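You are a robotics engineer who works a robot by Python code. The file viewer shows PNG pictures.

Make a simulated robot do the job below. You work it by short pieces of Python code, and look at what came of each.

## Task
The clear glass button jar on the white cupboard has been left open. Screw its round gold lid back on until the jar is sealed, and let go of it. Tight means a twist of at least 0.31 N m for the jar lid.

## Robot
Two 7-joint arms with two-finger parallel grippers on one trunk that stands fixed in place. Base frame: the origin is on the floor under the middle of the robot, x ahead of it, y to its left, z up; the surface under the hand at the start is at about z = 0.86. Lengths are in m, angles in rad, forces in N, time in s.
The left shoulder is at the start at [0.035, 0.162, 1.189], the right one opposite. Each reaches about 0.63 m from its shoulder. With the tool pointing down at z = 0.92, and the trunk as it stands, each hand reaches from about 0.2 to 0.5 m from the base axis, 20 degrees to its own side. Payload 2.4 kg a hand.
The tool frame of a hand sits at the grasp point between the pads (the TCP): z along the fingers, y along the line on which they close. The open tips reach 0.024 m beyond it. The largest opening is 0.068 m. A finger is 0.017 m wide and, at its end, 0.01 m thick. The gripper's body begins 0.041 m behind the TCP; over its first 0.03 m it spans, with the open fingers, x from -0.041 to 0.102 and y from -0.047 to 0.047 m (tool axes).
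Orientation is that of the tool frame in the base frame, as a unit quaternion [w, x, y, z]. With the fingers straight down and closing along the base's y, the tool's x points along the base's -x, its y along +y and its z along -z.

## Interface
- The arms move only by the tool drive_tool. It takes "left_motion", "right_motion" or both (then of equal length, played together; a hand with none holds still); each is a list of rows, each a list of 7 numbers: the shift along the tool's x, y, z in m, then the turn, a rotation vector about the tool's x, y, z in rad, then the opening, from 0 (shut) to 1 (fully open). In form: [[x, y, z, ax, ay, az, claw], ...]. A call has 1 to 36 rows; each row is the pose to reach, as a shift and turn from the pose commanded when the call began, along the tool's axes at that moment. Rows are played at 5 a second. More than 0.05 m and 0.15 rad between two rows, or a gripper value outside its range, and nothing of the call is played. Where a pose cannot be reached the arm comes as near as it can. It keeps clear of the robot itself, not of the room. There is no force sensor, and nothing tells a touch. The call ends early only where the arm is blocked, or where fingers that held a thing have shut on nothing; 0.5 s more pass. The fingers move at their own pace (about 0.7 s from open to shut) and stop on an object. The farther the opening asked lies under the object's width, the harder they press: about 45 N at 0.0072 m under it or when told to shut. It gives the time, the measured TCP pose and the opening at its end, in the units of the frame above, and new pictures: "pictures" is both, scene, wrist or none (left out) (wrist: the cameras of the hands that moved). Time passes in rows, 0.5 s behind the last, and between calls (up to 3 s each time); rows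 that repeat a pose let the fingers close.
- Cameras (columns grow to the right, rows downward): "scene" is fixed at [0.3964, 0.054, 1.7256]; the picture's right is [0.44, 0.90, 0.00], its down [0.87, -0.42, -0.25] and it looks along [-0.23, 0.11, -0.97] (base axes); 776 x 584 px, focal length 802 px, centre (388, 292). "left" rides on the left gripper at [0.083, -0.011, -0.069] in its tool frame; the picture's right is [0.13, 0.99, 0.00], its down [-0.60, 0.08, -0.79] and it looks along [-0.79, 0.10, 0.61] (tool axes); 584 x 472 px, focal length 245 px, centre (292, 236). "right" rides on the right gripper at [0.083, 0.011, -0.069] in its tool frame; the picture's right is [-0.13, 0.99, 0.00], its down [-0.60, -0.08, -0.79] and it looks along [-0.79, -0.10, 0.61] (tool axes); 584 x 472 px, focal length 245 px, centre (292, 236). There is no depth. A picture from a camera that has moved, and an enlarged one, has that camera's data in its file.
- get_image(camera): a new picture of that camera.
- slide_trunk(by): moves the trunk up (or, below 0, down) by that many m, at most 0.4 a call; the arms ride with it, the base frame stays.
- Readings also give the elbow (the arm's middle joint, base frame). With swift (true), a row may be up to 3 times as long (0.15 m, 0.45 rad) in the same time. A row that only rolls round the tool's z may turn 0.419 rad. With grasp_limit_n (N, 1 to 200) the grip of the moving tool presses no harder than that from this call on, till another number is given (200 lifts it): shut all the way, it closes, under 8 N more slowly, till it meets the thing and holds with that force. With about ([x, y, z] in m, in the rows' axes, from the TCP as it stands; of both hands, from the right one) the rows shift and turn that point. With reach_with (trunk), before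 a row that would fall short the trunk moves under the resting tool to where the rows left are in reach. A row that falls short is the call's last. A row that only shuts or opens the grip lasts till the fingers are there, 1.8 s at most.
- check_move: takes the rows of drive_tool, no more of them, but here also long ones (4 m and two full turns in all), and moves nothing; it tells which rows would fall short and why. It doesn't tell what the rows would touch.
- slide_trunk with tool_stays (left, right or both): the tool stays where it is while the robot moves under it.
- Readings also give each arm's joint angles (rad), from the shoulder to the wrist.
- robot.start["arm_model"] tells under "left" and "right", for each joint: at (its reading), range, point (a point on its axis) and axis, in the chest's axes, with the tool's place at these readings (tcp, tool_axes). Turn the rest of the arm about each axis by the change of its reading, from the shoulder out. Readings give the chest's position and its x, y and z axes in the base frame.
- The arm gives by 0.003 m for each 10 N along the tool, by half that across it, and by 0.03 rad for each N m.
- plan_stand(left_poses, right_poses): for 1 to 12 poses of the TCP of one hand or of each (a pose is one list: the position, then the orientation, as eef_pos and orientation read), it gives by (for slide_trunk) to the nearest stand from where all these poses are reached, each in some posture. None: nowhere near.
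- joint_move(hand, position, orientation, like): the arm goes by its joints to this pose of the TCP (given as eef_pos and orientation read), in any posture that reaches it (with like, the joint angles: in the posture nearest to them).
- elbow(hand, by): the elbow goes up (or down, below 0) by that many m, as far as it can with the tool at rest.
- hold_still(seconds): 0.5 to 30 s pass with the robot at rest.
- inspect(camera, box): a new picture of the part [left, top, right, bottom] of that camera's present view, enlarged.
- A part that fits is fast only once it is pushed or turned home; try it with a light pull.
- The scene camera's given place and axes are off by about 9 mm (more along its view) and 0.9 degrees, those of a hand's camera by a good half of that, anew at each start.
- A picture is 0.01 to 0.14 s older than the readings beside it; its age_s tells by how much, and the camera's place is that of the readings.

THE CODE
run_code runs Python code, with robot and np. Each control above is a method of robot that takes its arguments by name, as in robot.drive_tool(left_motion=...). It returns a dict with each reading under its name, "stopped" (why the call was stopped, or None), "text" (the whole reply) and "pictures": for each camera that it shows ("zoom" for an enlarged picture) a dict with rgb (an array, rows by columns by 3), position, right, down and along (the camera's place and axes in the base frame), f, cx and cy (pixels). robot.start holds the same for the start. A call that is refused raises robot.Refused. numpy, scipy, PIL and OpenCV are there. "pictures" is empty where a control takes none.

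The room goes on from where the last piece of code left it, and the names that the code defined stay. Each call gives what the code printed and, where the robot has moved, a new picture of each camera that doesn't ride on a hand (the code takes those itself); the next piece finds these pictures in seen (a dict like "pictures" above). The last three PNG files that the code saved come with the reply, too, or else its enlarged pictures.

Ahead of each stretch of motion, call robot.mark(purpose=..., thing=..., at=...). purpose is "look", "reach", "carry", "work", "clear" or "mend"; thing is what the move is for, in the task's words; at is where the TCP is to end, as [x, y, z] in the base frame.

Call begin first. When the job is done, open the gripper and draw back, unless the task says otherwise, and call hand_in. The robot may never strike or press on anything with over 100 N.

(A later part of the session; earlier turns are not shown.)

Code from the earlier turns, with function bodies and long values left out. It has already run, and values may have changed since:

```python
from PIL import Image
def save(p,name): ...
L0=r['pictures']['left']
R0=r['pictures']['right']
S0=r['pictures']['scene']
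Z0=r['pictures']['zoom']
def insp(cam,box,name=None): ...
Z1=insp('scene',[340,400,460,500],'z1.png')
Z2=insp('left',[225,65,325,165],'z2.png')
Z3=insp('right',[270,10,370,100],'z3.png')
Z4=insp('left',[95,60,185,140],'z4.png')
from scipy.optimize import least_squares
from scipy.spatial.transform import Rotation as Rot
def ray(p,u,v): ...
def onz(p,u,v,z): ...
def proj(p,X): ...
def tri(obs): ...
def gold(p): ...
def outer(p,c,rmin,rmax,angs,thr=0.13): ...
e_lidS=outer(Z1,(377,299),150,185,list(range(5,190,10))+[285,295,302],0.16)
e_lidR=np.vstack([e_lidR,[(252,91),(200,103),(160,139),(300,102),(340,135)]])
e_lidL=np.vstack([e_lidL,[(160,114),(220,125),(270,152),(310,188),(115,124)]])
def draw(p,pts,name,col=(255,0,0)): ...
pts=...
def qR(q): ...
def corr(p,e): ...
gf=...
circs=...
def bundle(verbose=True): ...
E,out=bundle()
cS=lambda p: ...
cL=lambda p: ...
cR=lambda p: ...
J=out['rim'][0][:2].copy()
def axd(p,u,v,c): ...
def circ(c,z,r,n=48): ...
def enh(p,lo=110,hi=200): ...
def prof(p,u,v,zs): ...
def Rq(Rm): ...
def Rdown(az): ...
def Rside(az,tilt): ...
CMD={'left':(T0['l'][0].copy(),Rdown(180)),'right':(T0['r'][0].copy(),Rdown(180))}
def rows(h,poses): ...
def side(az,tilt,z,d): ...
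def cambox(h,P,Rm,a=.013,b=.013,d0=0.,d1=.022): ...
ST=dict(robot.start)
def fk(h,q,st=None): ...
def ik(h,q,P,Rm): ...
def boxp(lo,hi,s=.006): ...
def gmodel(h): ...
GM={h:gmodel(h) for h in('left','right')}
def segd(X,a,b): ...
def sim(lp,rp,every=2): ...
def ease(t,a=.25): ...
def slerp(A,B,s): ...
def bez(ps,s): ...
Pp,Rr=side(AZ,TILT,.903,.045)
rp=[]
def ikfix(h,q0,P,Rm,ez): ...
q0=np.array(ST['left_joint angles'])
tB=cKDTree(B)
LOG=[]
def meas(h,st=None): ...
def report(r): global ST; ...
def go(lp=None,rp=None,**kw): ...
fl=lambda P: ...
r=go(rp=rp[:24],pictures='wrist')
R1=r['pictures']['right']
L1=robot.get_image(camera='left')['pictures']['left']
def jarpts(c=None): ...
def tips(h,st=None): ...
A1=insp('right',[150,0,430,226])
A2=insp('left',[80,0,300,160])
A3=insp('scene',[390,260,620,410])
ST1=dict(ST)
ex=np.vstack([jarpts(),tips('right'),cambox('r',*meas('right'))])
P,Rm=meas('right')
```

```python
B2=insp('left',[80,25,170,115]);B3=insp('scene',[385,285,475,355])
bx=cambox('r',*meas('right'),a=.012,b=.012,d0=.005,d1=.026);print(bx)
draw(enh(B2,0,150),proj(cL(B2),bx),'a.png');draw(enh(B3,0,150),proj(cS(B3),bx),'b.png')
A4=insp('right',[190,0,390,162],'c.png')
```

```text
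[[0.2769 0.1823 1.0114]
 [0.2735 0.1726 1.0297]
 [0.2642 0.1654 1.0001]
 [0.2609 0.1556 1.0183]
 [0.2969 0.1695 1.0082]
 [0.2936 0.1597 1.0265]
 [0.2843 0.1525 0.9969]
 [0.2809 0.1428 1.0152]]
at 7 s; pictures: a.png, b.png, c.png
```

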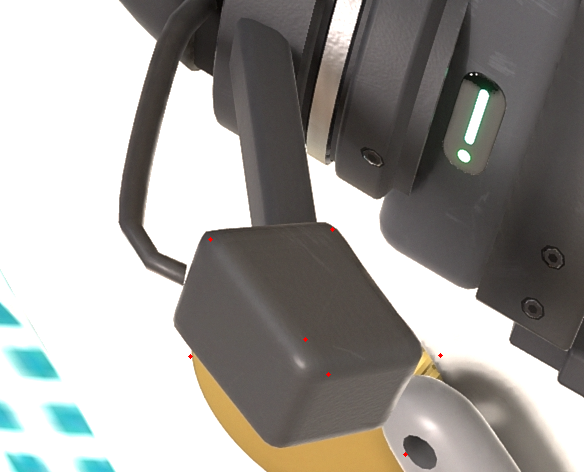

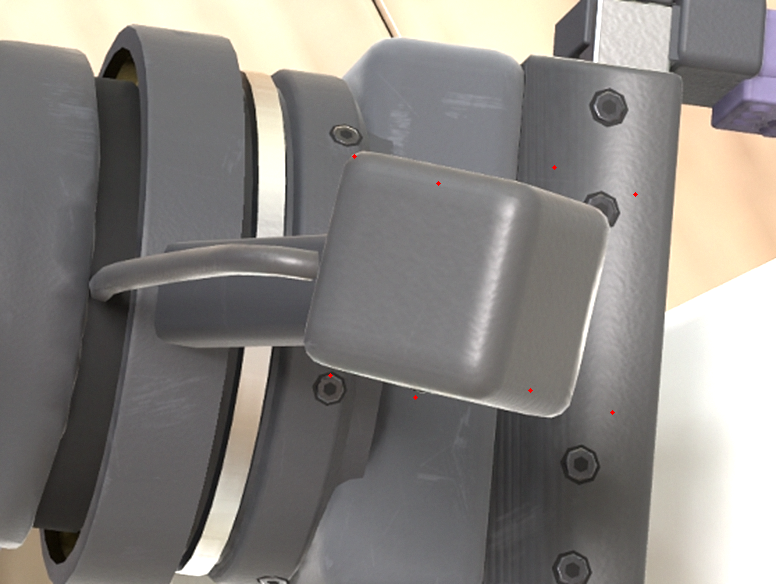

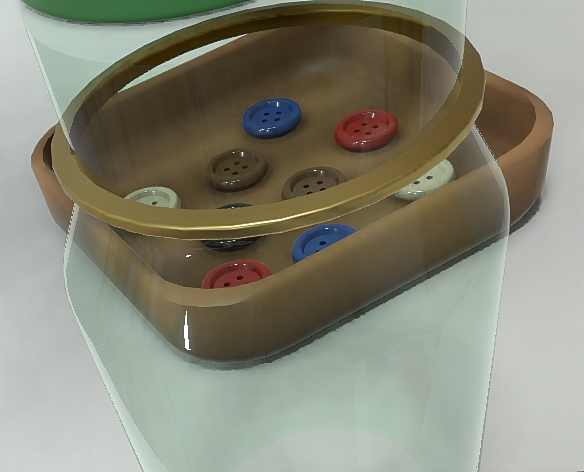

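```python
def nomcam(h,p,P,Rm):
    s=1 if h=='r' else -1;q=dict(p)
    q['position']=P+Rm@np.array([.083,.011*s,-.069])
    al=np.array([-.7855,-.1035*s,.6102]);al/=np.linalg.norm(al);r=np.cross([0,0,-1.],al);r/=np.linalg.norm(r);r*=np.sign(r[1])
    q['along']=Rm@al;q['right']=Rm@r;q['down']=Rm@np.cross(al,r);return q
def tool_from_cam(h,p):
    n=nomcam(h,p,np.zeros(3),np.eye(3));Bn=np.stack([n['right'],n['down'],n['along']],1);Bp=np.stack([p['right'],p['down'],p['along']],1)
    Rm=Rot.from_matrix(Bp@Bn.T).as_matrix();return p['position']-Rm@n['position'],Rm
def avgpose(h,p,st):
    a=tool_from_cam(h[0],p);b=meas(h,st);print('cam-vs-eef',a[0]-b[0],Rot.from_matrix(a[1]@b[1].T).as_rotvec());return (a[0]+b[0])/2,slerp(a[1],b[1],.5)
V={'l':avgpose('left',L0,robot.start),'r':avgpose('right',R0,robot.start),'r1':avgpose('right',A4,ST1),'l1':avgpose('left',A2,ST1)}
pts['b_blue2'].append(('r1',A4,272,117));pts['b_red2'].append(('r1',A4,366,130));pts['b_br1'].append(('r1',A4,236,169))
pts['b_red'].append(('r1',A4,236,280));pts['b_br2'].append(('r1',A4,315,187))
pts['hole'].append(('l1',A2,184,295))
circs['rim'][1].append(('r1',A4,np.array([(52,150),(62,185),(100,219),(150,234),(215,238),(290,229),(360,208),(420,178),(462,140),(484,95),(476,52),(440,20),(380,3),(300,2),(220,19),(150,48),(90,88)])))
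circs['rim'][1].append(('l1',A2,np.array([(437,340),(497,282),(561,345),(503,401)])))
circs['base']=([.338,.284,.86,.035],[('r1',A1,np.array([(225,418),(255,438),(300,447),(350,440),(390,421),(412,397)])),('s',Z0,np.array([(161,330),(200,432),(320,490)])),('l',Z2,np.array([(265,50),(200,72),(340,75)]))])
xobs=[('tipn','r1',-1,'s',A3,449,184),('tipn','r1',1,'s',A3,436,408),('tipf','r1',-1,'s',A3,434,196),('tipn','r1',-1,'l1',A2,464,192),('tipn','r1',1,'l1',A2,390,311),('tipf','r1',1,'l1',A2,391,294),
('so','r1',-1,'s',B3,609,106),('so','r1',1,'s',B3,573,569),('si','r1',1,'s',B3,580,464),('so','r1',-1,'l1',A2,292,95),('si','r1',-1,'l1',A2,279,126),('si','r1',1,'l1',A2,251,197),('so','r1',1,'l1',A2,241,222)]
def bundle2():
    vk=list(V);x0=list(E['s'])+list(E['l'])+list(E['r'])+[0.]*6*len(vk)
    for k,v in pts.items(): x0+=list(out[k][0] if k in out else tri([o[1:] for o in v])[0])
    for k,v in gf.items(): x0+=list(out[k][0])
    for k,v in circs.items(): x0+=list(out[k][0] if k in out else v[0])
    def f(x,o=None):
        Ee={'s':x[:6],'l':x[6:12],'r':x[12:18]};res=[]
        res+=list(Ee['s']/np.array([.006,.006,.015,.011,.011,.011]))
        for h in 'lr':res+=list(Ee[h]/np.array([.004,.004,.01,.007,.007,.007]))
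        i=18;T={}
        for k in vk:
            d=x[i:i+6];i+=6;res+=list(d/np.array([.0005]*3+[.002]*3));T[k]=(V[k][0]+d[:3],Rot.from_rotvec(d[3:]).as_matrix()@V[k][1])
            if o is not None:o['T'+k]=(d,0)
        C={k:corr(nomcam(k[0],{},*T[k]),Ee[k[0]]) for k in vk};C['s']=corr({k:S0[k] for k in('position','right','down','along')},Ee['s'])
        cam=lambda c,p:{**C[c],'f':p['f'],'cx':p['cx'],'cy':p['cy']}
        bz=[]
        for k,v in pts.items():
            X=x[i:i+3];i+=3;rr=[]
            for c,p,u,w in v: rr+=list((proj(cam(c,p),X)[0]-(u,w))/(2.5 if k[0]=='c' else 1.5))
            res+=rr
            if k.startswith('b_'):bz.append(X[2])
            if o is not None: o[k]=(X,np.abs(rr).max())
        res+=list((np.array(bz)-np.mean(bz))/.0005);G={}
        for k,(m,s,v) in gf.items():
            X=x[i:i+3];i+=3;rr=list((X-m)/s);G[k]=X
            for c,p,sg,u,w in v: rr+=list((proj(cam(c,p),T[c][0]+T[c][1]@(X*[1,sg,1]))[0]-(u,w))/2.5)
            for kk,t,sg,c,p,u,w in xobs:
                if kk==k: rr+=list((proj(cam(c,p),T[t][0]+T[t][1]@(X*[1,sg,1]))[0]-(u,w))/2.)
            res+=rr
            if o is not None: o[k]=(X,np.abs(rr).max())
        res+=list((G['tipn']-G['tipf']*[-1,1,1])/.0003)
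        for k,(m,v) in circs.items():
            X=x[i:i+4];i+=4;rr=[]
            for c,p,e in v:
                q=cam(c,p);d=q['along']+np.outer((e[:,0]-q['cx'])/q['f'],q['right'])+np.outer((e[:,1]-q['cy'])/q['f'],q['down'])
                W_=q['position']+d*((X[2]-q['position'][2])/d[:,2])[:,None]
                rr+=list((np.linalg.norm(W_[:,:2]-X[:2],axis=1)-X[3])/.0008*np.abs(d[:,2])/np.linalg.norm(d,axis=1))
            res+=rr
            if o is not None: o[k]=(X,np.std(rr))
        return np.array(res)
    s=least_squares(f,np.array(x0),loss='soft_l1',x_scale=0.01,max_nfev=25)
    o={};f(s.x,o);Ee={'s':s.x[:6],'l':s.x[6:12],'r':s.x[12:18]};print(Ee)
    for k,v in o.items():print(k,v[0],round(v[1],2))
    return Ee,o
E,out=bundle2()
def vcam(k,p):
    d=out['T'+k][0];return corr(nomcam(k[0],p,V[k][0]+d[:3],Rot.from_rotvec(d[3:]).as_matrix()@V[k][1]),E[k[0]])
P,Rm=V['r1']
for a,b in [((300,368),(520,192)),((278,445),(480,398)),((208,233),(352,155)),((175,325),(305,355)),((422,360),(607,212)),((382,428),(566,415))]:
    X,e=tri([(vcam('l1',B2),*a),(cS(B3),*b)]);print(X,Rm.T@(X-P),round(e[0],4))
J=(out['rim'][0][:2]+out['base'][0][:2])/2
for uv in [(64,280),(67,300),(140,465),(509,210),(503,280),(480,465),(75,205),(480,135),(30,40),(466,15)]: print(uv,np.array(axd(vcam('r1',A4),*uv,J)))
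```

```text
cam-vs-eef [ 0.0001 -0.0001 -0.0011] [0.0003 0.0004 0.0013]
cam-vs-eef [ 0.0001 -0.0008  0.0005] [-0.0024  0.0001  0.0003]
cam-vs-eef [ 0.      0.0014 -0.0002] [-0.0031  0.0004 -0.0042]
cam-vs-eef [-0.     -0.0001 -0.0011] [ 0.0013 -0.0004  0.0014]
{'s': array([-0.004 ,  0.    , -0.0036, -0.0084,  0.0007, -0.0001]), 'l': array([ 0.    ,  0.0027, -0.0111, -0.0021,  0.0061, -0.0019]), 'r': array([-0.0014, -0.0005,  0.011 , -0.0032,  0.0002, -0.0017])}
Tl [ 0.0003  0.0002  0.     -0.0006 -0.0002  0.0002] 0
Tr [-0.0003 -0.0001 -0.0002 -0.0004  0.0005  0.0011] 0
Tr1 [-0.0004 -0.0001  0.0002  0.0001 -0.0003 -0.0002] 0
Tl1 [ 0.0003  0.0001 -0.      0.0005 -0.001   0.0006] 0
hole [0.3583 0.1144 0.8951] 0.46
b_red [0.3617 0.3636 0.8677] 2.09
b_blue [0.3905 0.3593 0.8674] 0.31
b_black [0.3756 0.3905 0.8674] 0.11
b_wh1 [0.3608 0.4204 0.8674] 0.14
b_br1 [0.3934 0.4185 0.8673] 0.36
b_br2 [0.4054 0.3887 0.8675] 0.32
b_wh2 [0.4316 0.3692 0.8674] 0.27
b_red2 [0.437  0.4055 0.8673] 0.51
b_blue2 [0.4196 0.4378 0.8673] 0.2
c1 [0.4414 0.0057 0.8601] 0.16
c2 [ 0.4291 -0.0179  0.8618] 0.22
c3 [ 0.3514 -0.0228  0.8651] 0.41
c4 [ 0.3845 -0.0578  0.8613] 0.25
c5 [ 0.3883 -0.1136  0.8603] 0.23
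c6 [ 0.3572 -0.1157  0.8625] 0.36
c7 [ 0.4493 -0.1225  0.8589] 0.03
tipn [0.008  0.0347 0.0239] 1.48
tipf [-0.008   0.0348  0.024 ] 1.5
seam [0.0083 0.0381 0.0238] 0.29
step [0.0081 0.0463 0.0012] 0.64
so [ 0.0189  0.0288 -0.05  ] 0.26
si [ 0.0189  0.0158 -0.05  ] 0.43
pc [ 0.0182  0.0339 -0.0411] 0.49
rim [0.337  0.2835 0.9421 0.0307] 0.41
lid [0.3607 0.0794 0.8733 0.0303] 0.5
base [0.3373 0.284  0.8622 0.0359] 0.37
[0.2728 0.1676 1.03  ] [ 0.1117  0.0053 -0.0807] 0.0003
[0.2901 0.1548 1.0227] [ 0.1042  0.0267 -0.0814] 0.0001
[0.2593 0.155  1.0191] [ 0.0981  0.0004 -0.0966] 0.0002
[0.2762 0.141  1.0146] [ 0.0932  0.0222 -0.0989] 0.0002
[0.2766 0.1785 1.013 ] [ 0.0967  0.0028 -0.0669] 0.0004
[0.2934 0.1648 1.0063] [ 0.0896  0.0244 -0.0686] 0.0001
(64, 280) [0.0355 0.9293]
(67, 300) [0.0363 0.9265]
(140, 465) [0.0361 0.8916]
(509, 210) [0.0354 0.9272]
(503, 280) [0.0358 0.9165]
(480, 465) [0.0358 0.8762]
(75, 205) [0.0298 0.9376]
(480, 135) [0.0303 0.9365]
(30, 40) [0.0278 0.9558]
(466, 15) [0.0274 0.9495]
at 7 s; pictures: none, as the robot has not moved
```

```python
LID=out['lid'][0].copy();print(J,LID)
Pm=np.array([.405,.18,1.05]);q1,c=ikfix('left',[1.3,.5,-1.3,1.7,1.3,-1.6,2.7],Pm,Rdown(255),1.165);print(q1,c)
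robot.mark(purpose='reach',thing='gold jar lid',at=fl([LID[0],LID[1],.886]))
r=robot.joint_move(hand='left',position=fl(Pm),orientation=Rq(Rdown(255)),like=fl(q1))
CMD['left']=(Pm,Rdown(255));report(r)
if not r['stopped'] and np.abs(np.array(ST['left_joint angles'])-q1).max()<.4:
    Ph=np.array([LID[0],LID[1]-.001,.925]);lp=[]
    for i in range(1,11):
        s=ease(i/10,.3);lp.append((bez([Pm,[.375,.085,1.02],[Ph[0],Ph[1],.98],Ph],s),Rdown(255+17*min(1,s*1.3)),1))
    ck=robot.check_move(left_motion=rows('left',lp+[([LID[0],LID[1],.886],Rdown(272),1),([LID[0],LID[1]-.02,.886],Rdown(272),1)]))['text'];print(ck)
    if ck.startswith('every'):
        r=go(lp,pictures='wrist');L2=r['pictures']['left'];save(L2,'l2.png');print(r['text'])
```

```text
[0.3371 0.2838] [0.3607 0.0794 0.8733 0.0303]
[ 1.4599  0.7319 -1.1931  1.5048  1.4212 -1.8215  2.0385] 5.375928881733269e-19
t 9.6 stopped None
left [0.4048 0.1803 1.0507] dP [-0.0002  0.0003  0.0007] dR [-0.0032 -0.0024  0.0024] gap 0.0681 q [1.435, 0.74, -1.148, 1.552, 1.408, -1.848, 2.068] el [0.2251, 0.307, 1.161]
right [0.3008 0.2226 0.9068] dP [-0.0007 -0.0027  0.    ] dR [0.0004 0.0019 0.0025] gap 0.068 q [0.937, -0.082, -1.932, 1.339, -0.883, -0.675, -1.168] el [0.2107, -0.1154, 1.0302]
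every row is in reach
t 11.9 stopped None
left [0.3624 0.0784 0.9253] dP [0.0017 0.     0.0003] dR [-0.0042 -0.0015 -0.001 ] gap 0.0681 q [1.18, 0.536, -1.346, 1.679, 1.18, -1.59, 2.7] el [0.2333, 0.2626, 1.0976]
right [0.3008 0.2226 0.9068] dP [-0.0007 -0.0027  0.    ] dR [-0.0002  0.003   0.0017] gap 0.068 q [0.935, -0.084, -1.932, 1.333, -0.885, -0.674, -1.166] el [0.2107, -0.1154, 1.0302]
time: 11.9
left_eef_pos: [0.3624, 0.0784, 0.9253]
left_orientation: [0.001, 0.719, -0.695, 0.002]
left_finger_gap: 0.0681
left_joint angles: [1.18, 0.536, -1.346, 1.679, 1.18, -1.59, 2.7]
left_elbow: [0.2333, 0.2626, 1.0976]
right_eef_pos: [0.3008, 0.2226, 0.9068]
right_orientation: [-0.316, 0.666, 0.369, 0.567]
right_finger_gap: 0.068
right_joint angles: [0.935, -0.084, -1.932, 1.333, -0.885, -0.674, -1.166]
right_elbow: [0.2107, -0.1154, 1.0302]
left joints allow a turn about the tool's z of: [5.76, -0.349]
trunk travel left (down, up): [-0.403, 0.446]
chest position: [0.0206, 0.0015, 1.1897]
chest axes: [[0.9978, -0.0001, -0.0667], [0.0, 1.0, -0.0014], [0.0667, 0.0014, 0.9978]]
at 12 s; pictures: scene, l2.png
```

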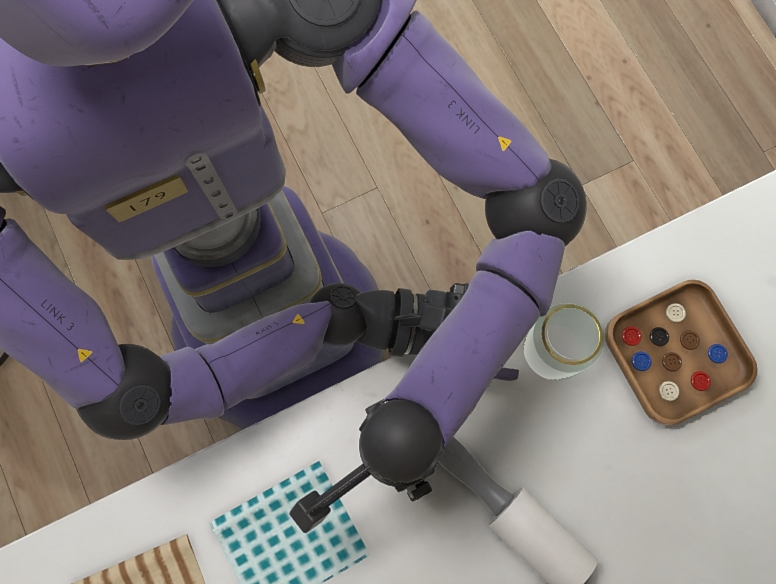

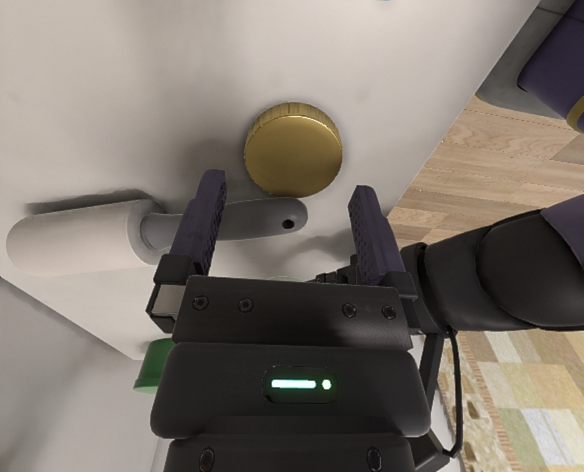

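```python
ST2=dict(ST)
C1=insp('left',[215,90,385,245])
def hcam(h,p,st=None):
    P,Rm=avgpose(h,p,st or ST);return corr(nomcam(h[0],p,P,Rm),E[h[0]]),P,Rm
c,P,Rm=hcam('left',C1)
save(C1,'a.png')
draw(C1,proj(c,np.vstack([circ(LID,LID[2],LID[3]),circ(LID,.86,.031),[out['hole'][0]],tips('left')])),'b.png')
print(P)
```

```text
cam-vs-eef [-0.001  -0.0005  0.0001] [ 0.0029 -0.001  -0.0011]
[0.3619 0.0782 0.9253]
at 12 s; pictures: a.png, b.png
```

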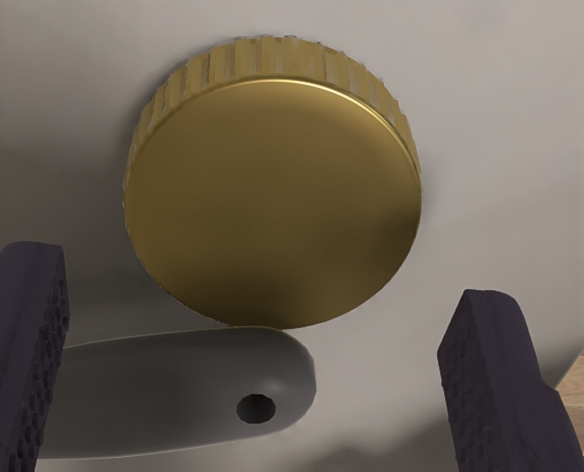

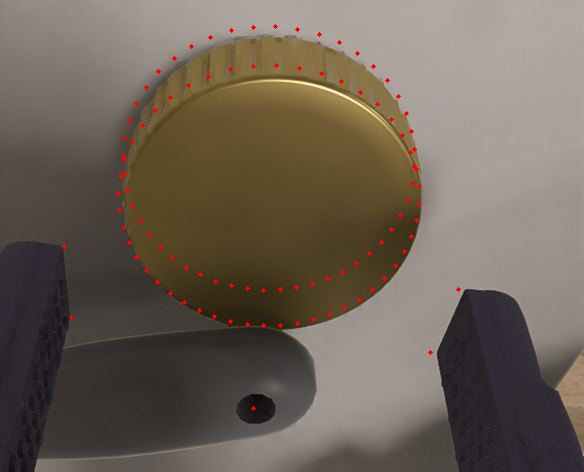

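```python
def fitc(obs,x0,fix={}):
    def f(x):
        rr=[]
        for q,e in obs:
            for u,v in e: rr.append((np.linalg.norm(onz(q,u,v,x[2])[:2]-x[:2])-x[3])*1000)
        return rr+[(x[k]-v)*1e5 for k,v in fix.items()]
    s=least_squares(f,x0,x_scale=.01);return s.x,round(np.std(s.fun),2)
e=[(125,205),(136,160),(180,105),(230,80),(280,75),(330,85),(380,115),(412,160),(421,205),(405,262),(360,309),(300,328),(200,313),(150,270)]
print(fitc([(c,e)],LID,{3:.0303}),fitc([(c,e)],LID,{2:.874}))
x,_=fitc([(c,e),(cS(Z1),e_lidS),(vcam('r',Z3),e_lidR),(vcam('l',Z4),e_lidL)],LID);print(x,_)
for z in (.858,.86,.862,.864): print(z,[round(np.linalg.norm(onz(c,u,v,z)[:2]-x[:2]),4) for u,v in[(268,35),(238,37),(320,42),(190,58)]])
print(tri([(c,256,408),(cS(Z1),551,190),(vcam('r',Z3),405,246),(vcam('l',Z4),345,301)]))
for z in(.876,.88,.884): print('handle lower edge',onz(c,245,326,z))
```

```text
(array([0.3592, 0.0813, 0.8728, 0.0303]), np.float64(0.29)) (array([0.3594, 0.0805, 0.874 , 0.03  ]), np.float64(0.29))
[0.3603 0.0797 0.8744 0.0302] 0.59
0.858 [np.float64(0.029), np.float64(0.0292), np.float64(0.0292), np.float64(0.0291)]
0.86 [np.float64(0.0298), np.float64(0.0301), np.float64(0.03), np.float64(0.0298)]
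0.862 [np.float64(0.0307), np.float64(0.0309), np.float64(0.0308), np.float64(0.0305)]
0.864 [np.float64(0.0316), np.float64(0.0318), np.float64(0.0316), np.float64(0.0313)]
(array([0.358 , 0.1144, 0.8952]), [0.0004928405773327174, 0.0002091439301486025, 0.0002595910642804217, 7.339988374836113e-05])
handle lower edge [0.3613 0.108  0.876 ]
handle lower edge [0.3618 0.1043 0.88  ]
handle lower edge [0.3623 0.1005 0.884 ]
at 12 s; pictures: none, as the robot has not moved
```

```python
Pg=np.array([.3588,.0802,.8872])
robot.mark(purpose='reach',thing='gold jar lid',at=fl(Pg))
r=robot.elbow(hand='left',by=.06);report(r)
def line(h,P1,R1=None,n=5,g=1,a=.3):
    P0,R0_=CMD[h];R1=R0_ if R1 is None else R1
    return [(P0+(np.array(P1)-P0)*ease(i/n,a),slerp(R0_,R1,ease(i/n,a)),g) for i in range(1,n+1)]
C2=insp('left',[215,90,385,245]);c,P,Rm=hcam('left',C2);print(P)
draw(C2,proj(c,np.vstack([circ([.3597,.0802],.874,.0302),tips('left')])),'b.png')
```

```text
t 12.9 stopped None
left [0.3619 0.0779 0.9256] dP [ 0.0012 -0.0005  0.0006] dR [-0.0028 -0.0029 -0.001 ] gap 0.0681 q [1.524, 0.532, -1.813, 1.684, 1.431, -1.281, 2.787] el [0.2518, 0.2613, 1.1586]
right [0.3009 0.2224 0.9069] dP [-0.0006 -0.0029  0.0001] dR [-0.0002  0.003   0.0017] gap 0.068 q [0.935, -0.084, -1.932, 1.333, -0.887, -0.674, -1.164] el [0.2103, -0.1171, 1.0311]
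cam-vs-eef [-0.0013 -0.0001  0.0002] [-0.001  -0.0016 -0.0009]
[0.3612 0.0779 0.9257]
at 13 s; pictures: scene, b.png
```

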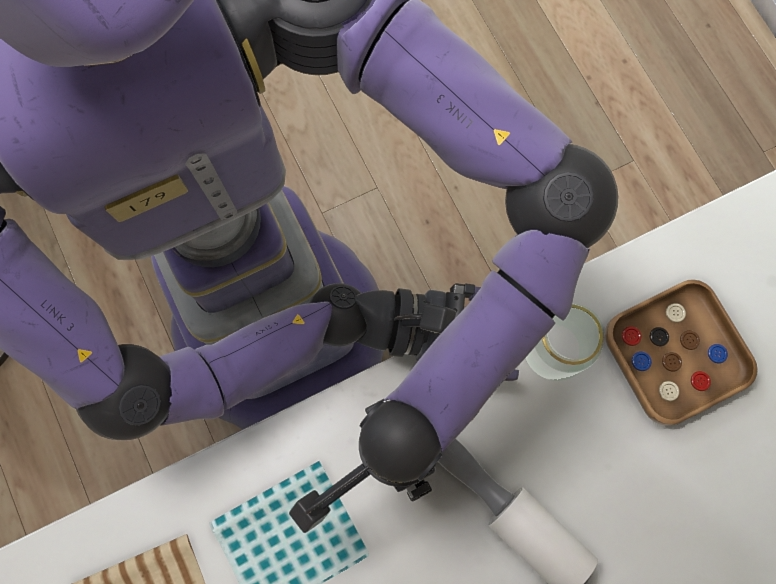

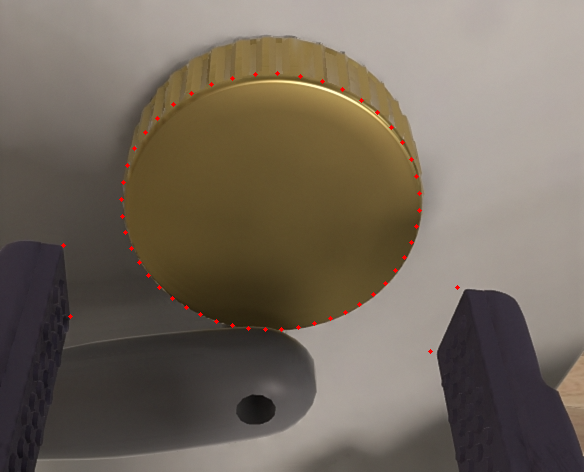

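```python
Pg=np.array([.3590,.0806,.8870])
lp=line('left',Pg,n=5)+[(Pg,Rdown(272),0.6)]
r=go(lp,grasp_limit_n=20)
C3=insp('left',[190,110,400,280]);c,P,Rm=hcam('left',C3);print(P);ST3=dict(ST)
save(C3,'a.png')
draw(C3,proj(c,np.vstack([circ(P,.874,.0302),tips('left')])),'b.png')
```

```text
t 15.2 stopped None
left [0.3587 0.0796 0.8873] dP [-0.0003 -0.001   0.0003] dR [-0.0071  0.0013 -0.0024] gap 0.0605 q [1.426, 0.517, -1.84, 1.621, 1.358, -1.21, 2.773] el [0.2501, 0.2562, 1.1391]
right [0.3008 0.2225 0.9068] dP [-0.0007 -0.0028  0.    ] dR [-0.0002  0.003   0.0017] gap 0.068 q [0.935, -0.084, -1.932, 1.333, -0.885, -0.674, -1.164] el [0.2103, -0.1171, 1.0311]
cam-vs-eef [-0.0017 -0.0004 -0.0008] [ 0.0014 -0.0009 -0.0009]
[0.3578 0.0794 0.8869]
at 15 s; pictures: scene, a.png, b.png
```

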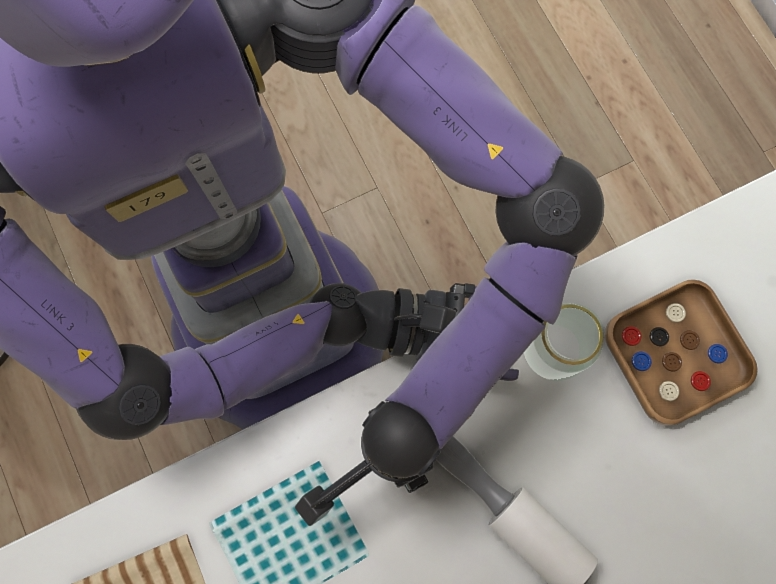

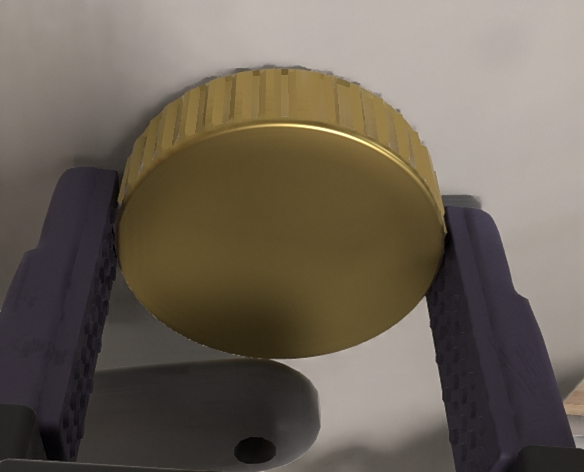

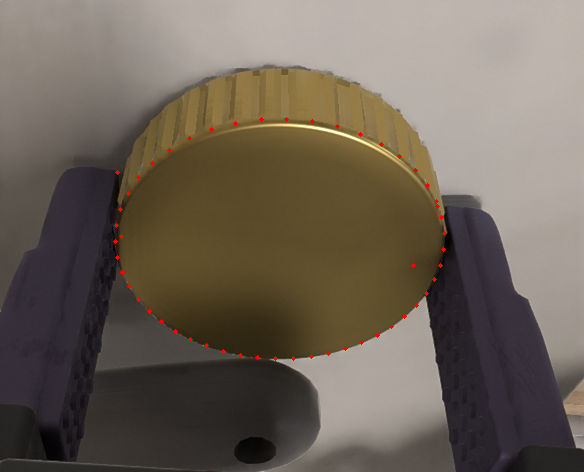

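```python
OFFR=np.array([-.0008,-.0021,0.])
Pr,Rr=side(58,8,.8968,.0130);Prc=Pr-OFFR
Ph=np.array([J[0],J[1]+.0005,1.002]);G=.6
P0=CMD['left'][0]
lp=[(P0+[.0005,-.003,.0005],Rdown(272),G),(P0+[.002,-.011,.001],Rdown(272),G),(P0+[.004,-.019,.002],Rdown(272),G),(P0+[.005,-.023,.012],Rdown(272),G)]
P1=lp[-1][0];n=18
for i in range(1,n+1):
    t=i/n;s=1-(1-t)**1.45
    lp.append((bez([P1,P1+[.002,-.008,.075],[.40,.09,1.03],[.42,.25,1.035],[J[0]+.005,J[1],1.03],Ph],s),Rdown(272+43*ease((t-.2)/.75)),G))
rp=[(*CMD['right'],1)]*(len(lp)-10)+line('right',Prc,Rr,10)
sim(lp,rp,1)
print(np.array([l[0] for l in lp]))
ck=robot.check_move(left_motion=rows('left',lp+[([J[0],J[1],.972],Rdown(315),G)]),right_motion=rows('right',rp+rp[-1:]))['text'];print(ck)
```

```text
0 hh 0.044  Lfore-R 0.022 Rfore-L 0.053 el [0.25 0.25 1.14] [ 0.21 -0.11  1.03] [ 1.4  0.5 -1.8  1.6  1.4 -1.2  2.8] [ 0.9 -0.1 -1.9  1.3 -0.9 -0.7 -1.1]
1 hh 0.049  Lfore-R 0.024 Rfore-L 0.054 el [0.25 0.25 1.14] [ 0.21 -0.11  1.03] [ 1.4  0.5 -1.8  1.6  1.4 -1.2  2.8] [ 0.9 -0.1 -1.9  1.3 -0.9 -0.7 -1.1]
2 hh 0.055  Lfore-R 0.027 Rfore-L 0.057 el [0.26 0.24 1.14] [ 0.21 -0.11  1.03] [ 1.4  0.4 -1.8  1.5  1.4 -1.2  2.8] [ 0.9 -0.1 -1.9  1.3 -0.9 -0.7 -1.1]
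3 hh 0.058  Lfore-R 0.035 Rfore-L 0.058 el [0.26 0.24 1.14] [ 0.21 -0.11  1.03] [ 1.4  0.4 -1.8  1.5  1.4 -1.2  2.8] [ 0.9 -0.1 -1.9  1.3 -0.9 -0.7 -1.1]
4 hh 0.060  Lfore-R 0.056 Rfore-L 0.060 el [0.26 0.24 1.15] [ 0.21 -0.11  1.03] [ 1.5  0.5 -1.8  1.6  1.4 -1.3  2.8] [ 0.9 -0.1 -1.9  1.3 -0.9 -0.7 -1.1]
5 hh 0.061  Lfore-R 0.074 Rfore-L 0.065 el [0.26 0.25 1.17] [ 0.21 -0.11  1.03] [ 1.6  0.5 -1.8  1.6  1.5 -1.4  2.7] [ 0.9 -0.1 -1.9  1.3 -0.9 -0.7 -1.1]
6 hh 0.061  Lfore-R 0.089 Rfore-L 0.072 el [0.25 0.26 1.18] [ 0.21 -0.11  1.03] [ 1.6  0.5 -1.7  1.6  1.5 -1.4  2.7] [ 0.9 -0.1 -1.9  1.3 -0.9 -0.7 -1.1]
7 hh 0.062  Lfore-R 0.102 Rfore-L 0.081 el [0.25 0.27 1.19] [ 0.21 -0.11  1.03] [ 1.6  0.6 -1.7  1.6  1.6 -1.4  2.6] [ 0.9 -0.1 -1.9  1.3 -0.9 -0.7 -1.1]
8 hh 0.057  Lfore-R 0.113 Rfore-L 0.091 el [0.24 0.29 1.19] [ 0.21 -0.11  1.03] [ 1.7  0.7 -1.7  1.6  1.6 -1.5  2.6] [ 0.9 -0.1 -1.9  1.3 -0.9 -0.7 -1.1]
9 hh 0.048  Lfore-R 0.123 Rfore-L 0.103 el [0.23 0.3  1.2 ] [ 0.21 -0.11  1.03] [ 1.7  0.7 -1.7  1.6  1.6 -1.5  2.6] [ 0.9 -0.1 -1.9  1.3 -0.9 -0.7 -1.1]
10 hh 0.042  Lfore-R 0.132 Rfore-L 0.115 el [0.22 0.32 1.2 ] [ 0.21 -0.11  1.03] [ 1.7  0.8 -1.7  1.6  1.6 -1.5  2.6] [ 0.9 -0.1 -1.9  1.3 -0.9 -0.7 -1.1]
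11 hh 0.043  Lfore-R 0.139 Rfore-L 0.126 el [0.21 0.33 1.2 ] [ 0.21 -0.11  1.03] [ 1.7  0.9 -1.7  1.6  1.6 -1.5  2.6] [ 0.9 -0.1 -1.9  1.3 -0.9 -0.7 -1.1]
12 hh 0.045  Lfore-R 0.145 Rfore-L 0.134 el [0.2  0.34 1.2 ] [ 0.21 -0.11  1.03] [ 1.7  1.  -1.7  1.7  1.6 -1.5  2.6] [ 0.9 -0.1 -1.9  1.3 -0.9 -0.7 -1.1]
13 hh 0.049  Lfore-R 0.149 Rfore-L 0.139 el [0.18 0.35 1.2 ] [ 0.21 -0.11  1.03] [ 1.7  1.  -1.7  1.7  1.6 -1.5  2.6] [ 0.9 -0.1 -1.9  1.3 -0.9 -0.6 -1.1]
14 hh 0.051  Lfore-R 0.150 Rfore-L 0.141 el [0.17 0.36 1.2 ] [ 0.21 -0.11  1.03] [ 1.7  1.1 -1.7  1.7  1.6 -1.5  2.6] [ 0.9 -0.1 -1.9  1.2 -0.9 -0.6 -1.1]
15 hh 0.051  Lfore-R 0.150 Rfore-L 0.140 el [0.16 0.37 1.2 ] [ 0.21 -0.1   1.03] [ 1.7  1.1 -1.7  1.7  1.6 -1.5  2.7] [ 0.9 -0.2 -1.9  1.2 -0.9 -0.6 -1.1]
16 hh 0.049  Lfore-R 0.147 Rfore-L 0.136 el [0.15 0.37 1.2 ] [ 0.2  -0.1   1.03] [ 1.7  1.2 -1.7  1.7  1.6 -1.5  2.7] [ 0.9 -0.2 -1.9  1.1 -1.  -0.6 -1.1]
17 hh 0.045  Lfore-R 0.144 Rfore-L 0.132 el [0.15 0.37 1.2 ] [ 0.2  -0.09  1.03] [ 1.7  1.2 -1.7  1.8  1.6 -1.5  2.8] [ 0.9 -0.2 -1.9  1.1 -1.  -0.6 -1. ]
18 hh 0.040  Lfore-R 0.139 Rfore-L 0.126 el [0.14 0.38 1.19] [ 0.2  -0.08  1.03] [ 1.7  1.2 -1.7  1.8  1.6 -1.5  2.9] [ 0.9 -0.2 -1.9  1.  -1.  -0.6 -1. ]
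19 hh 0.036  Lfore-R 0.135 Rfore-L 0.121 el [0.14 0.38 1.19] [ 0.2  -0.08  1.03] [ 1.7  1.2 -1.7  1.8  1.6 -1.5  2.9] [ 0.9 -0.3 -1.9  1.  -1.1 -0.6 -1. ]
20 hh 0.033  Lfore-R 0.131 Rfore-L 0.118 el [0.14 0.38 1.19] [ 0.2  -0.08  1.03] [ 1.7  1.2 -1.7  1.8  1.6 -1.5  2.9] [ 0.9 -0.3 -1.9  1.  -1.1 -0.6 -0.9]
21 hh 0.033  Lfore-R 0.129 Rfore-L 0.116 el [0.14 0.38 1.19] [ 0.2  -0.08  1.03] [ 1.7  1.2 -1.7  1.8  1.6 -1.5  2.9] [ 0.9 -0.3 -1.9  1.  -1.1 -0.6 -0.9]
[[0.3595 0.0776 0.8875]
 [0.361  0.0696 0.888 ]
 [0.363  0.0616 0.889 ]
 [0.364  0.0576 0.899 ]
 [0.3666 0.0578 0.9275]
 [0.3716 0.0651 0.9522]
 [0.3775 0.0792 0.9728]
 [0.3829 0.0988 0.9895]
 [0.387  0.1221 1.0025]
 [0.389  0.1475 1.0121]
 [0.3886 0.1731 1.0187]
 [0.3859 0.1974 1.0228]
 [0.3811 0.2193 1.0248]
 [0.3748 0.238  1.025 ]
 [0.3675 0.2532 1.0239]
 [0.3601 0.2649 1.0216]
 [0.353  0.2732 1.0186]
 [0.347  0.2787 1.015 ]
 [0.3424 0.2819 1.0112]
 [0.3393 0.2835 1.0074]
 [0.3377 0.2841 1.0041]
 [0.3371 0.2843 1.002 ]]
every row is in reach
at 15 s; pictures: scene
```

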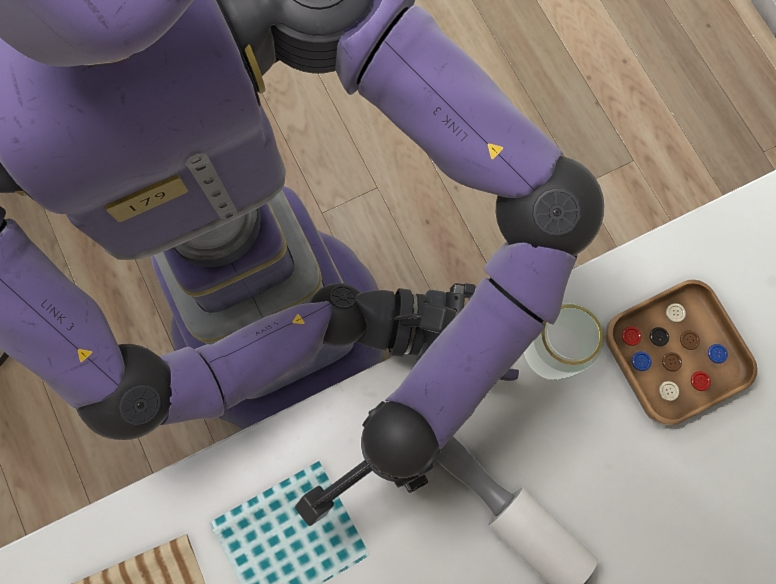

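```python
robot.mark(purpose='carry',thing='gold jar lid',at=fl(Ph))
r=go(lp,rp,pictures='wrist');print(r['text'])
L4=r['pictures']['left'];R4=r['pictures']['right'];ST4=dict(ST)
Image.fromarray(np.hstack([L4['rgb'],R4['rgb']]).astype(np.uint8)).save('a.png')
D1=insp('left',[190,60,400,280]);D2=insp('right',[150,0,450,300])
c1,P,Rm=hcam('left',D1);c2,P2,Rm2=hcam('right',D2);print(P,P2,Pr)
Image.fromarray(np.hstack([draw(D1,proj(c1,jarpts()),None),draw(D2,proj(c2,jarpts()),None)])).save('b.png')
```

```text
t 20.0 stopped None
left [0.3381 0.2826 1.0012] dP [ 0.001  -0.0017 -0.0008] dR [-0.004   0.006  -0.0005] gap 0.0605 q [1.677, 1.246, -1.709, 1.834, 1.559, -1.478, 2.941] el [0.1351, 0.381, 1.1909]
right [0.3169 0.254  0.8994] dP [-0.0016 -0.0007 -0.0007] dR [ 0.0006  0.0061 -0.008 ] gap 0.068 q [0.885, -0.246, -1.906, 1.016, -1.051, -0.574, -0.972] el [0.1916, -0.0811, 1.0291]
time: 20.0
left_eef_pos: [0.3381, 0.2826, 1.0012]
left_orientation: [0.003, 0.924, -0.383, -0.002]
left_finger_gap: 0.0605
left_joint angles: [1.677, 1.246, -1.709, 1.834, 1.559, -1.478, 2.941]
left_elbow: [0.1351, 0.381, 1.1909]
right_eef_pos: [0.3169, 0.254, 0.8994]
right_orientation: [-0.317, 0.663, 0.362, 0.573]
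right_finger_gap: 0.068
right_joint angles: [0.885, -0.246, -1.906, 1.016, -1.051, -0.574, -0.972]
right_elbow: [0.1916, -0.0811, 1.0291]
left joints allow a turn about the tool's z of: [5.934, 0.0]
right joints allow a turn about the tool's z of: [2.793, -2.269]
trunk travel left (down, up): [-0.403, 0.446]
chest position: [0.0206, 0.0032, 1.1895]
chest axes: [[0.9978, -0.0002, -0.0658], [0.0, 1.0, -0.0028], [0.0658, 0.0028, 0.9978]]
cam-vs-eef [-0.0019  0.0021  0.0013] [ 0.0028  0.0003 -0.0025]
cam-vs-eef [0.0008 0.0004 0.0004] [-0.0022 -0.0005  0.0022]
[0.3372 0.2837 1.0018] [0.3173 0.2542 0.8996] [0.3177 0.2526 0.9001]
at 20 s; pictures: scene, a.png, b.png
```

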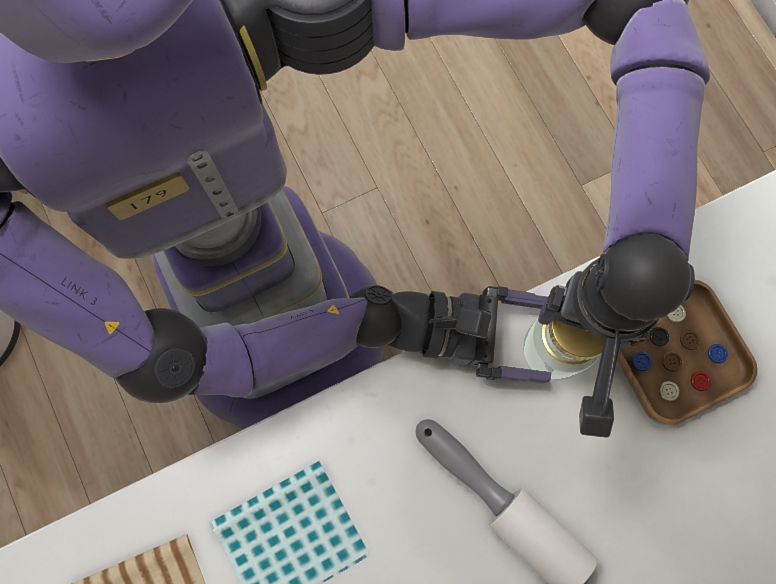

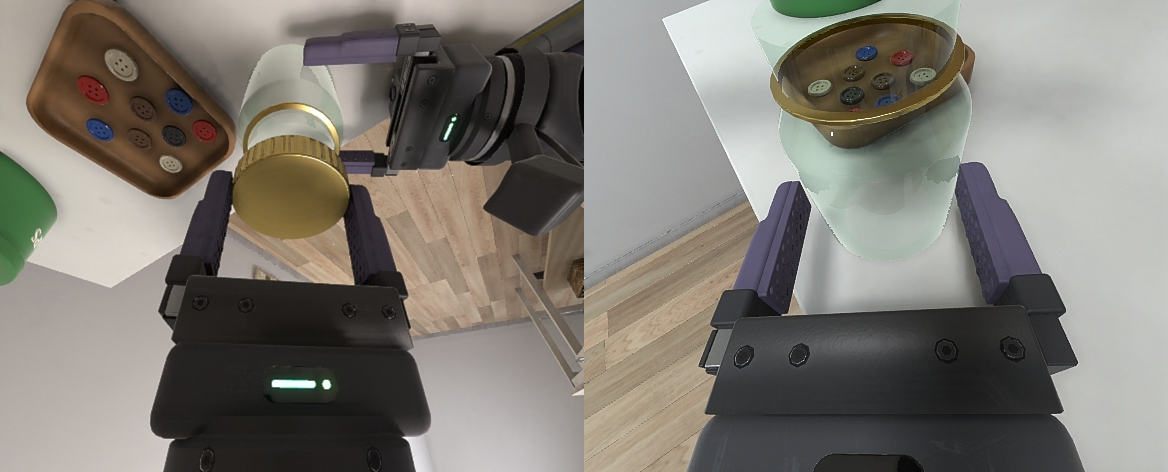

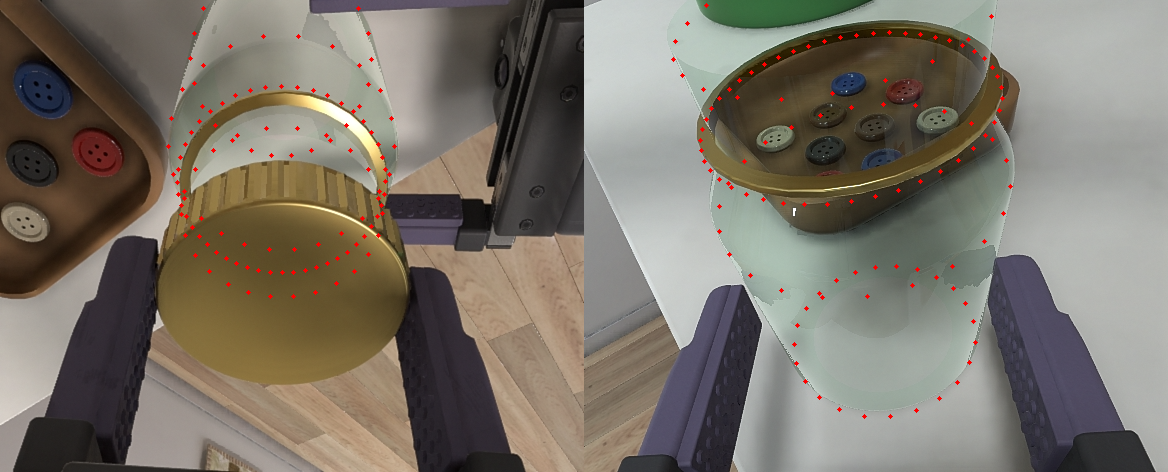

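```python
Z0b=insp('scene',[500,280,640,400])
Image.fromarray(np.hstack([Z0['rgb'][:,100:650],Z0b['rgb'][:,100:650]]).astype(np.uint8)).save('a.png')
save(D2,'b.png')
D3=insp('left',[225,20,395,190],'c.png')
```

```text
at 20 s; pictures: a.png, b.png, c.png
```

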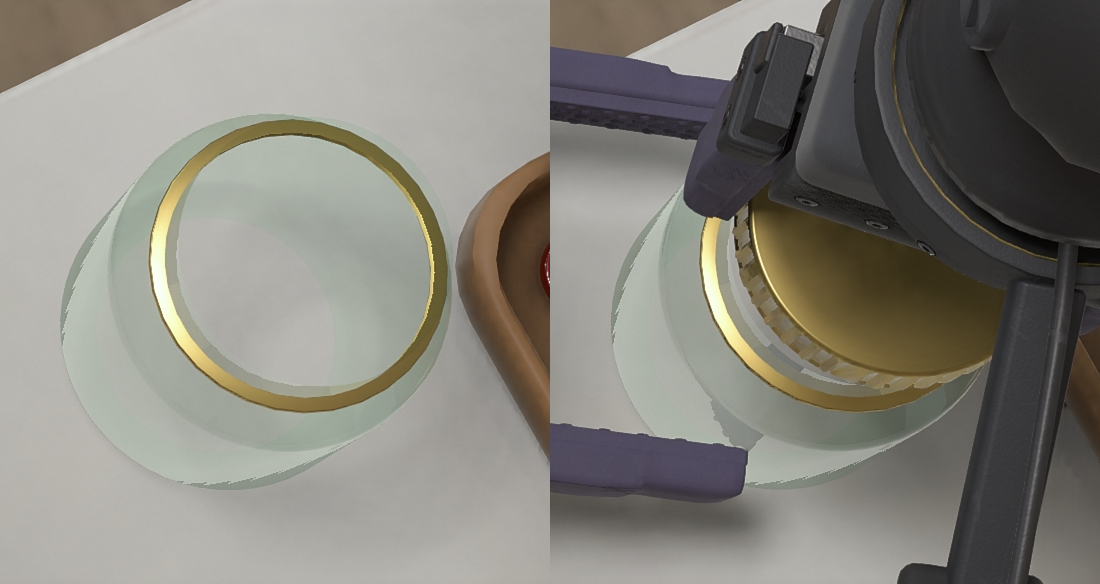

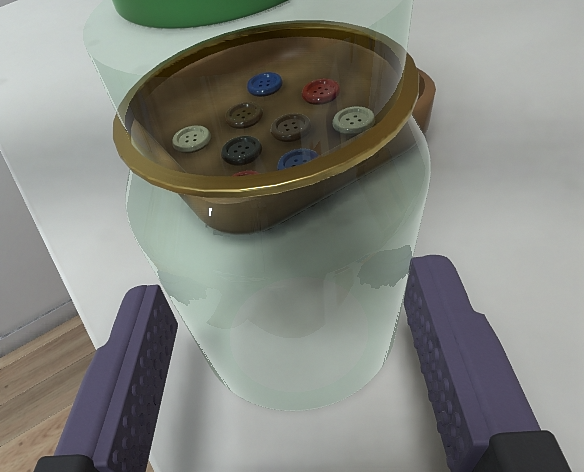

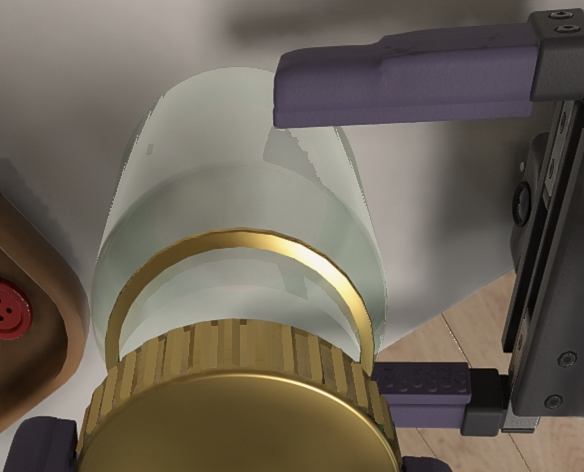

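```python
robot.mark(purpose='reach',thing='button jar',at=fl(Pr))
r=go(rp=[(*CMD['right'],.6)],grasp_limit_n=25)
Z0c=insp('scene',[500,280,640,400])
Image.fromarray(np.hstack([Z0b['rgb'][:,100:650],Z0c['rgb'][:,100:650]]).astype(np.uint8)).save('a.png')
D4=insp('right',[150,0,450,300],'b.png')
D5=insp('left',[205,70,385,250],'c.png');ST5=dict(ST)
```

```text
t 20.6 stopped None
left [0.3369 0.2851 1.0016] dP [-0.0002  0.0008 -0.0004] dR [-0.0029  0.0034 -0.0005] gap 0.0605 q [1.677, 1.248, -1.709, 1.834, 1.559, -1.477, 2.941] el [0.1351, 0.381, 1.1909]
right [0.3168 0.254  0.8995] dP [-0.0017 -0.0007 -0.0006] dR [ 0.0022 -0.004   0.0033] gap 0.0648 q [0.887, -0.246, -1.908, 1.007, -1.08, -0.569, -0.946] el [0.1916, -0.0811, 1.0291]
at 21 s; pictures: scene, a.png, b.png, c.png
```

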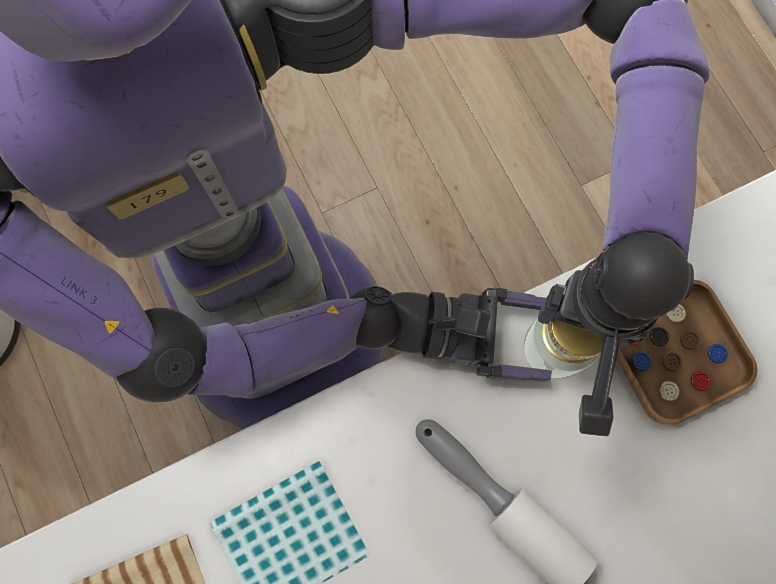

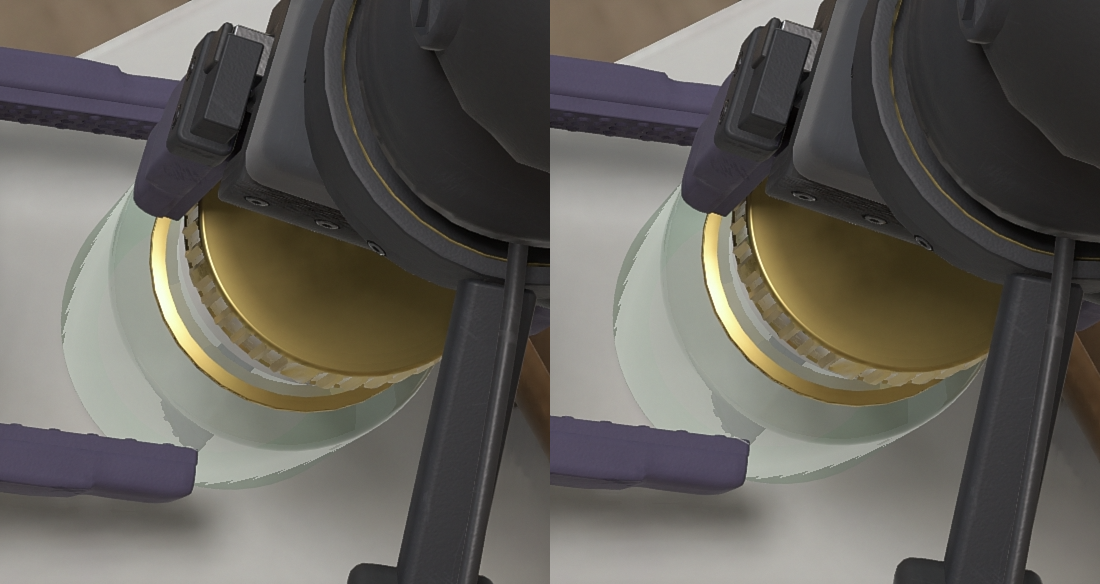

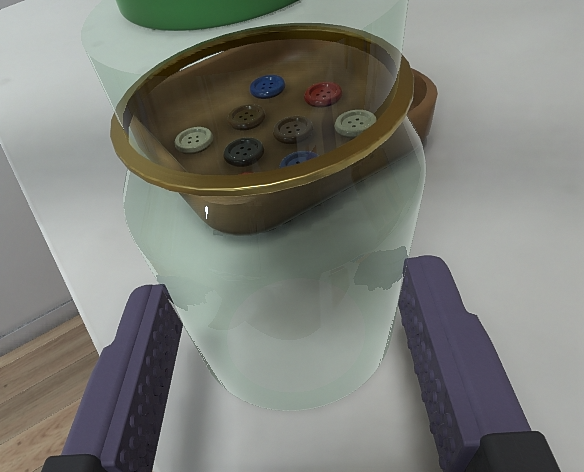

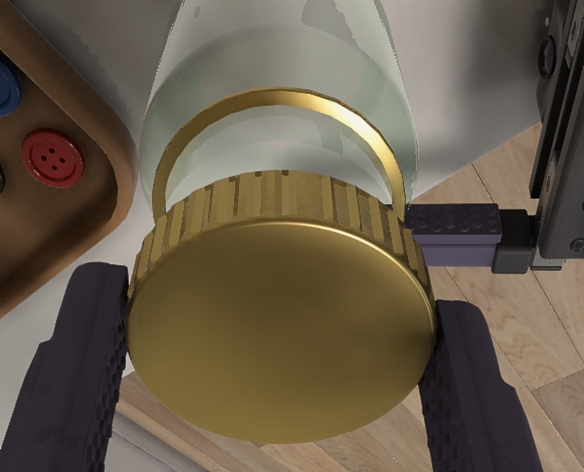

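```python
c,P,Rm=hcam('left',D5);print('tcp',P,'zaxis',Rm[:,2])
er=outer(D5,(279,215),110,140,np.arange(185,356,10),.12)
print('ring L',fitc([(c,er)],[*J,.942,.0307],{3:.0307}),fitc([(c,er)],[*J,.942,.0307],{2:.9421}))
es=outer(Z0c,(400,262),138,156,np.arange(60,170,8))
print('ring S',fitc([(cS(Z0c),es)],[*J,.942,.0307],{2:.9421,3:.0307}))
es0=outer(Z0,(399,265),138,156,np.arange(60,170,8))
print('ring S0',fitc([(cS(Z0),es0)],[*J,.942,.0307],{2:.9421,3:.0307}))
el=[(128,325),(140,279),(185,238),(230,222),(280,217),(340,226),(395,253),(428,295),(435,335),(420,382),(360,429),(285,443),(200,424),(150,385)]
x,_=fitc([(c,el)],[*J,.988,.0302],{3:.0302});print('lid',x,_,Rm.T@(x[:3]-P))
Image.fromarray(np.hstack([draw(D5,np.vstack([er,el]),None),draw(Z0c,proj(cS(Z0c),circ(x,x[2],x[3])),None)[:472]])).save('a.png')
```

```text
cam-vs-eef [-0.0013 -0.0007  0.0009] [ 0.0023  0.003  -0.0023]
tcp [0.3363 0.2847 1.002 ] zaxis [-0.0049 -0.0018 -1.    ]
ring L (array([0.3355, 0.2864, 0.943 , 0.0307]), np.float64(1.06)) (array([0.3352, 0.2866, 0.9421, 0.0306]), np.float64(1.06))
ring S (array([0.336 , 0.2847, 0.9421, 0.0307]), np.float64(0.06))
ring S0 (array([0.3369, 0.2836, 0.9421, 0.0307]), np.float64(0.07))
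lid [0.3362 0.2843 0.9893 0.0302] 0.41 [0.0002 0.0003 0.0127]
at 21 s; pictures: a.png
```

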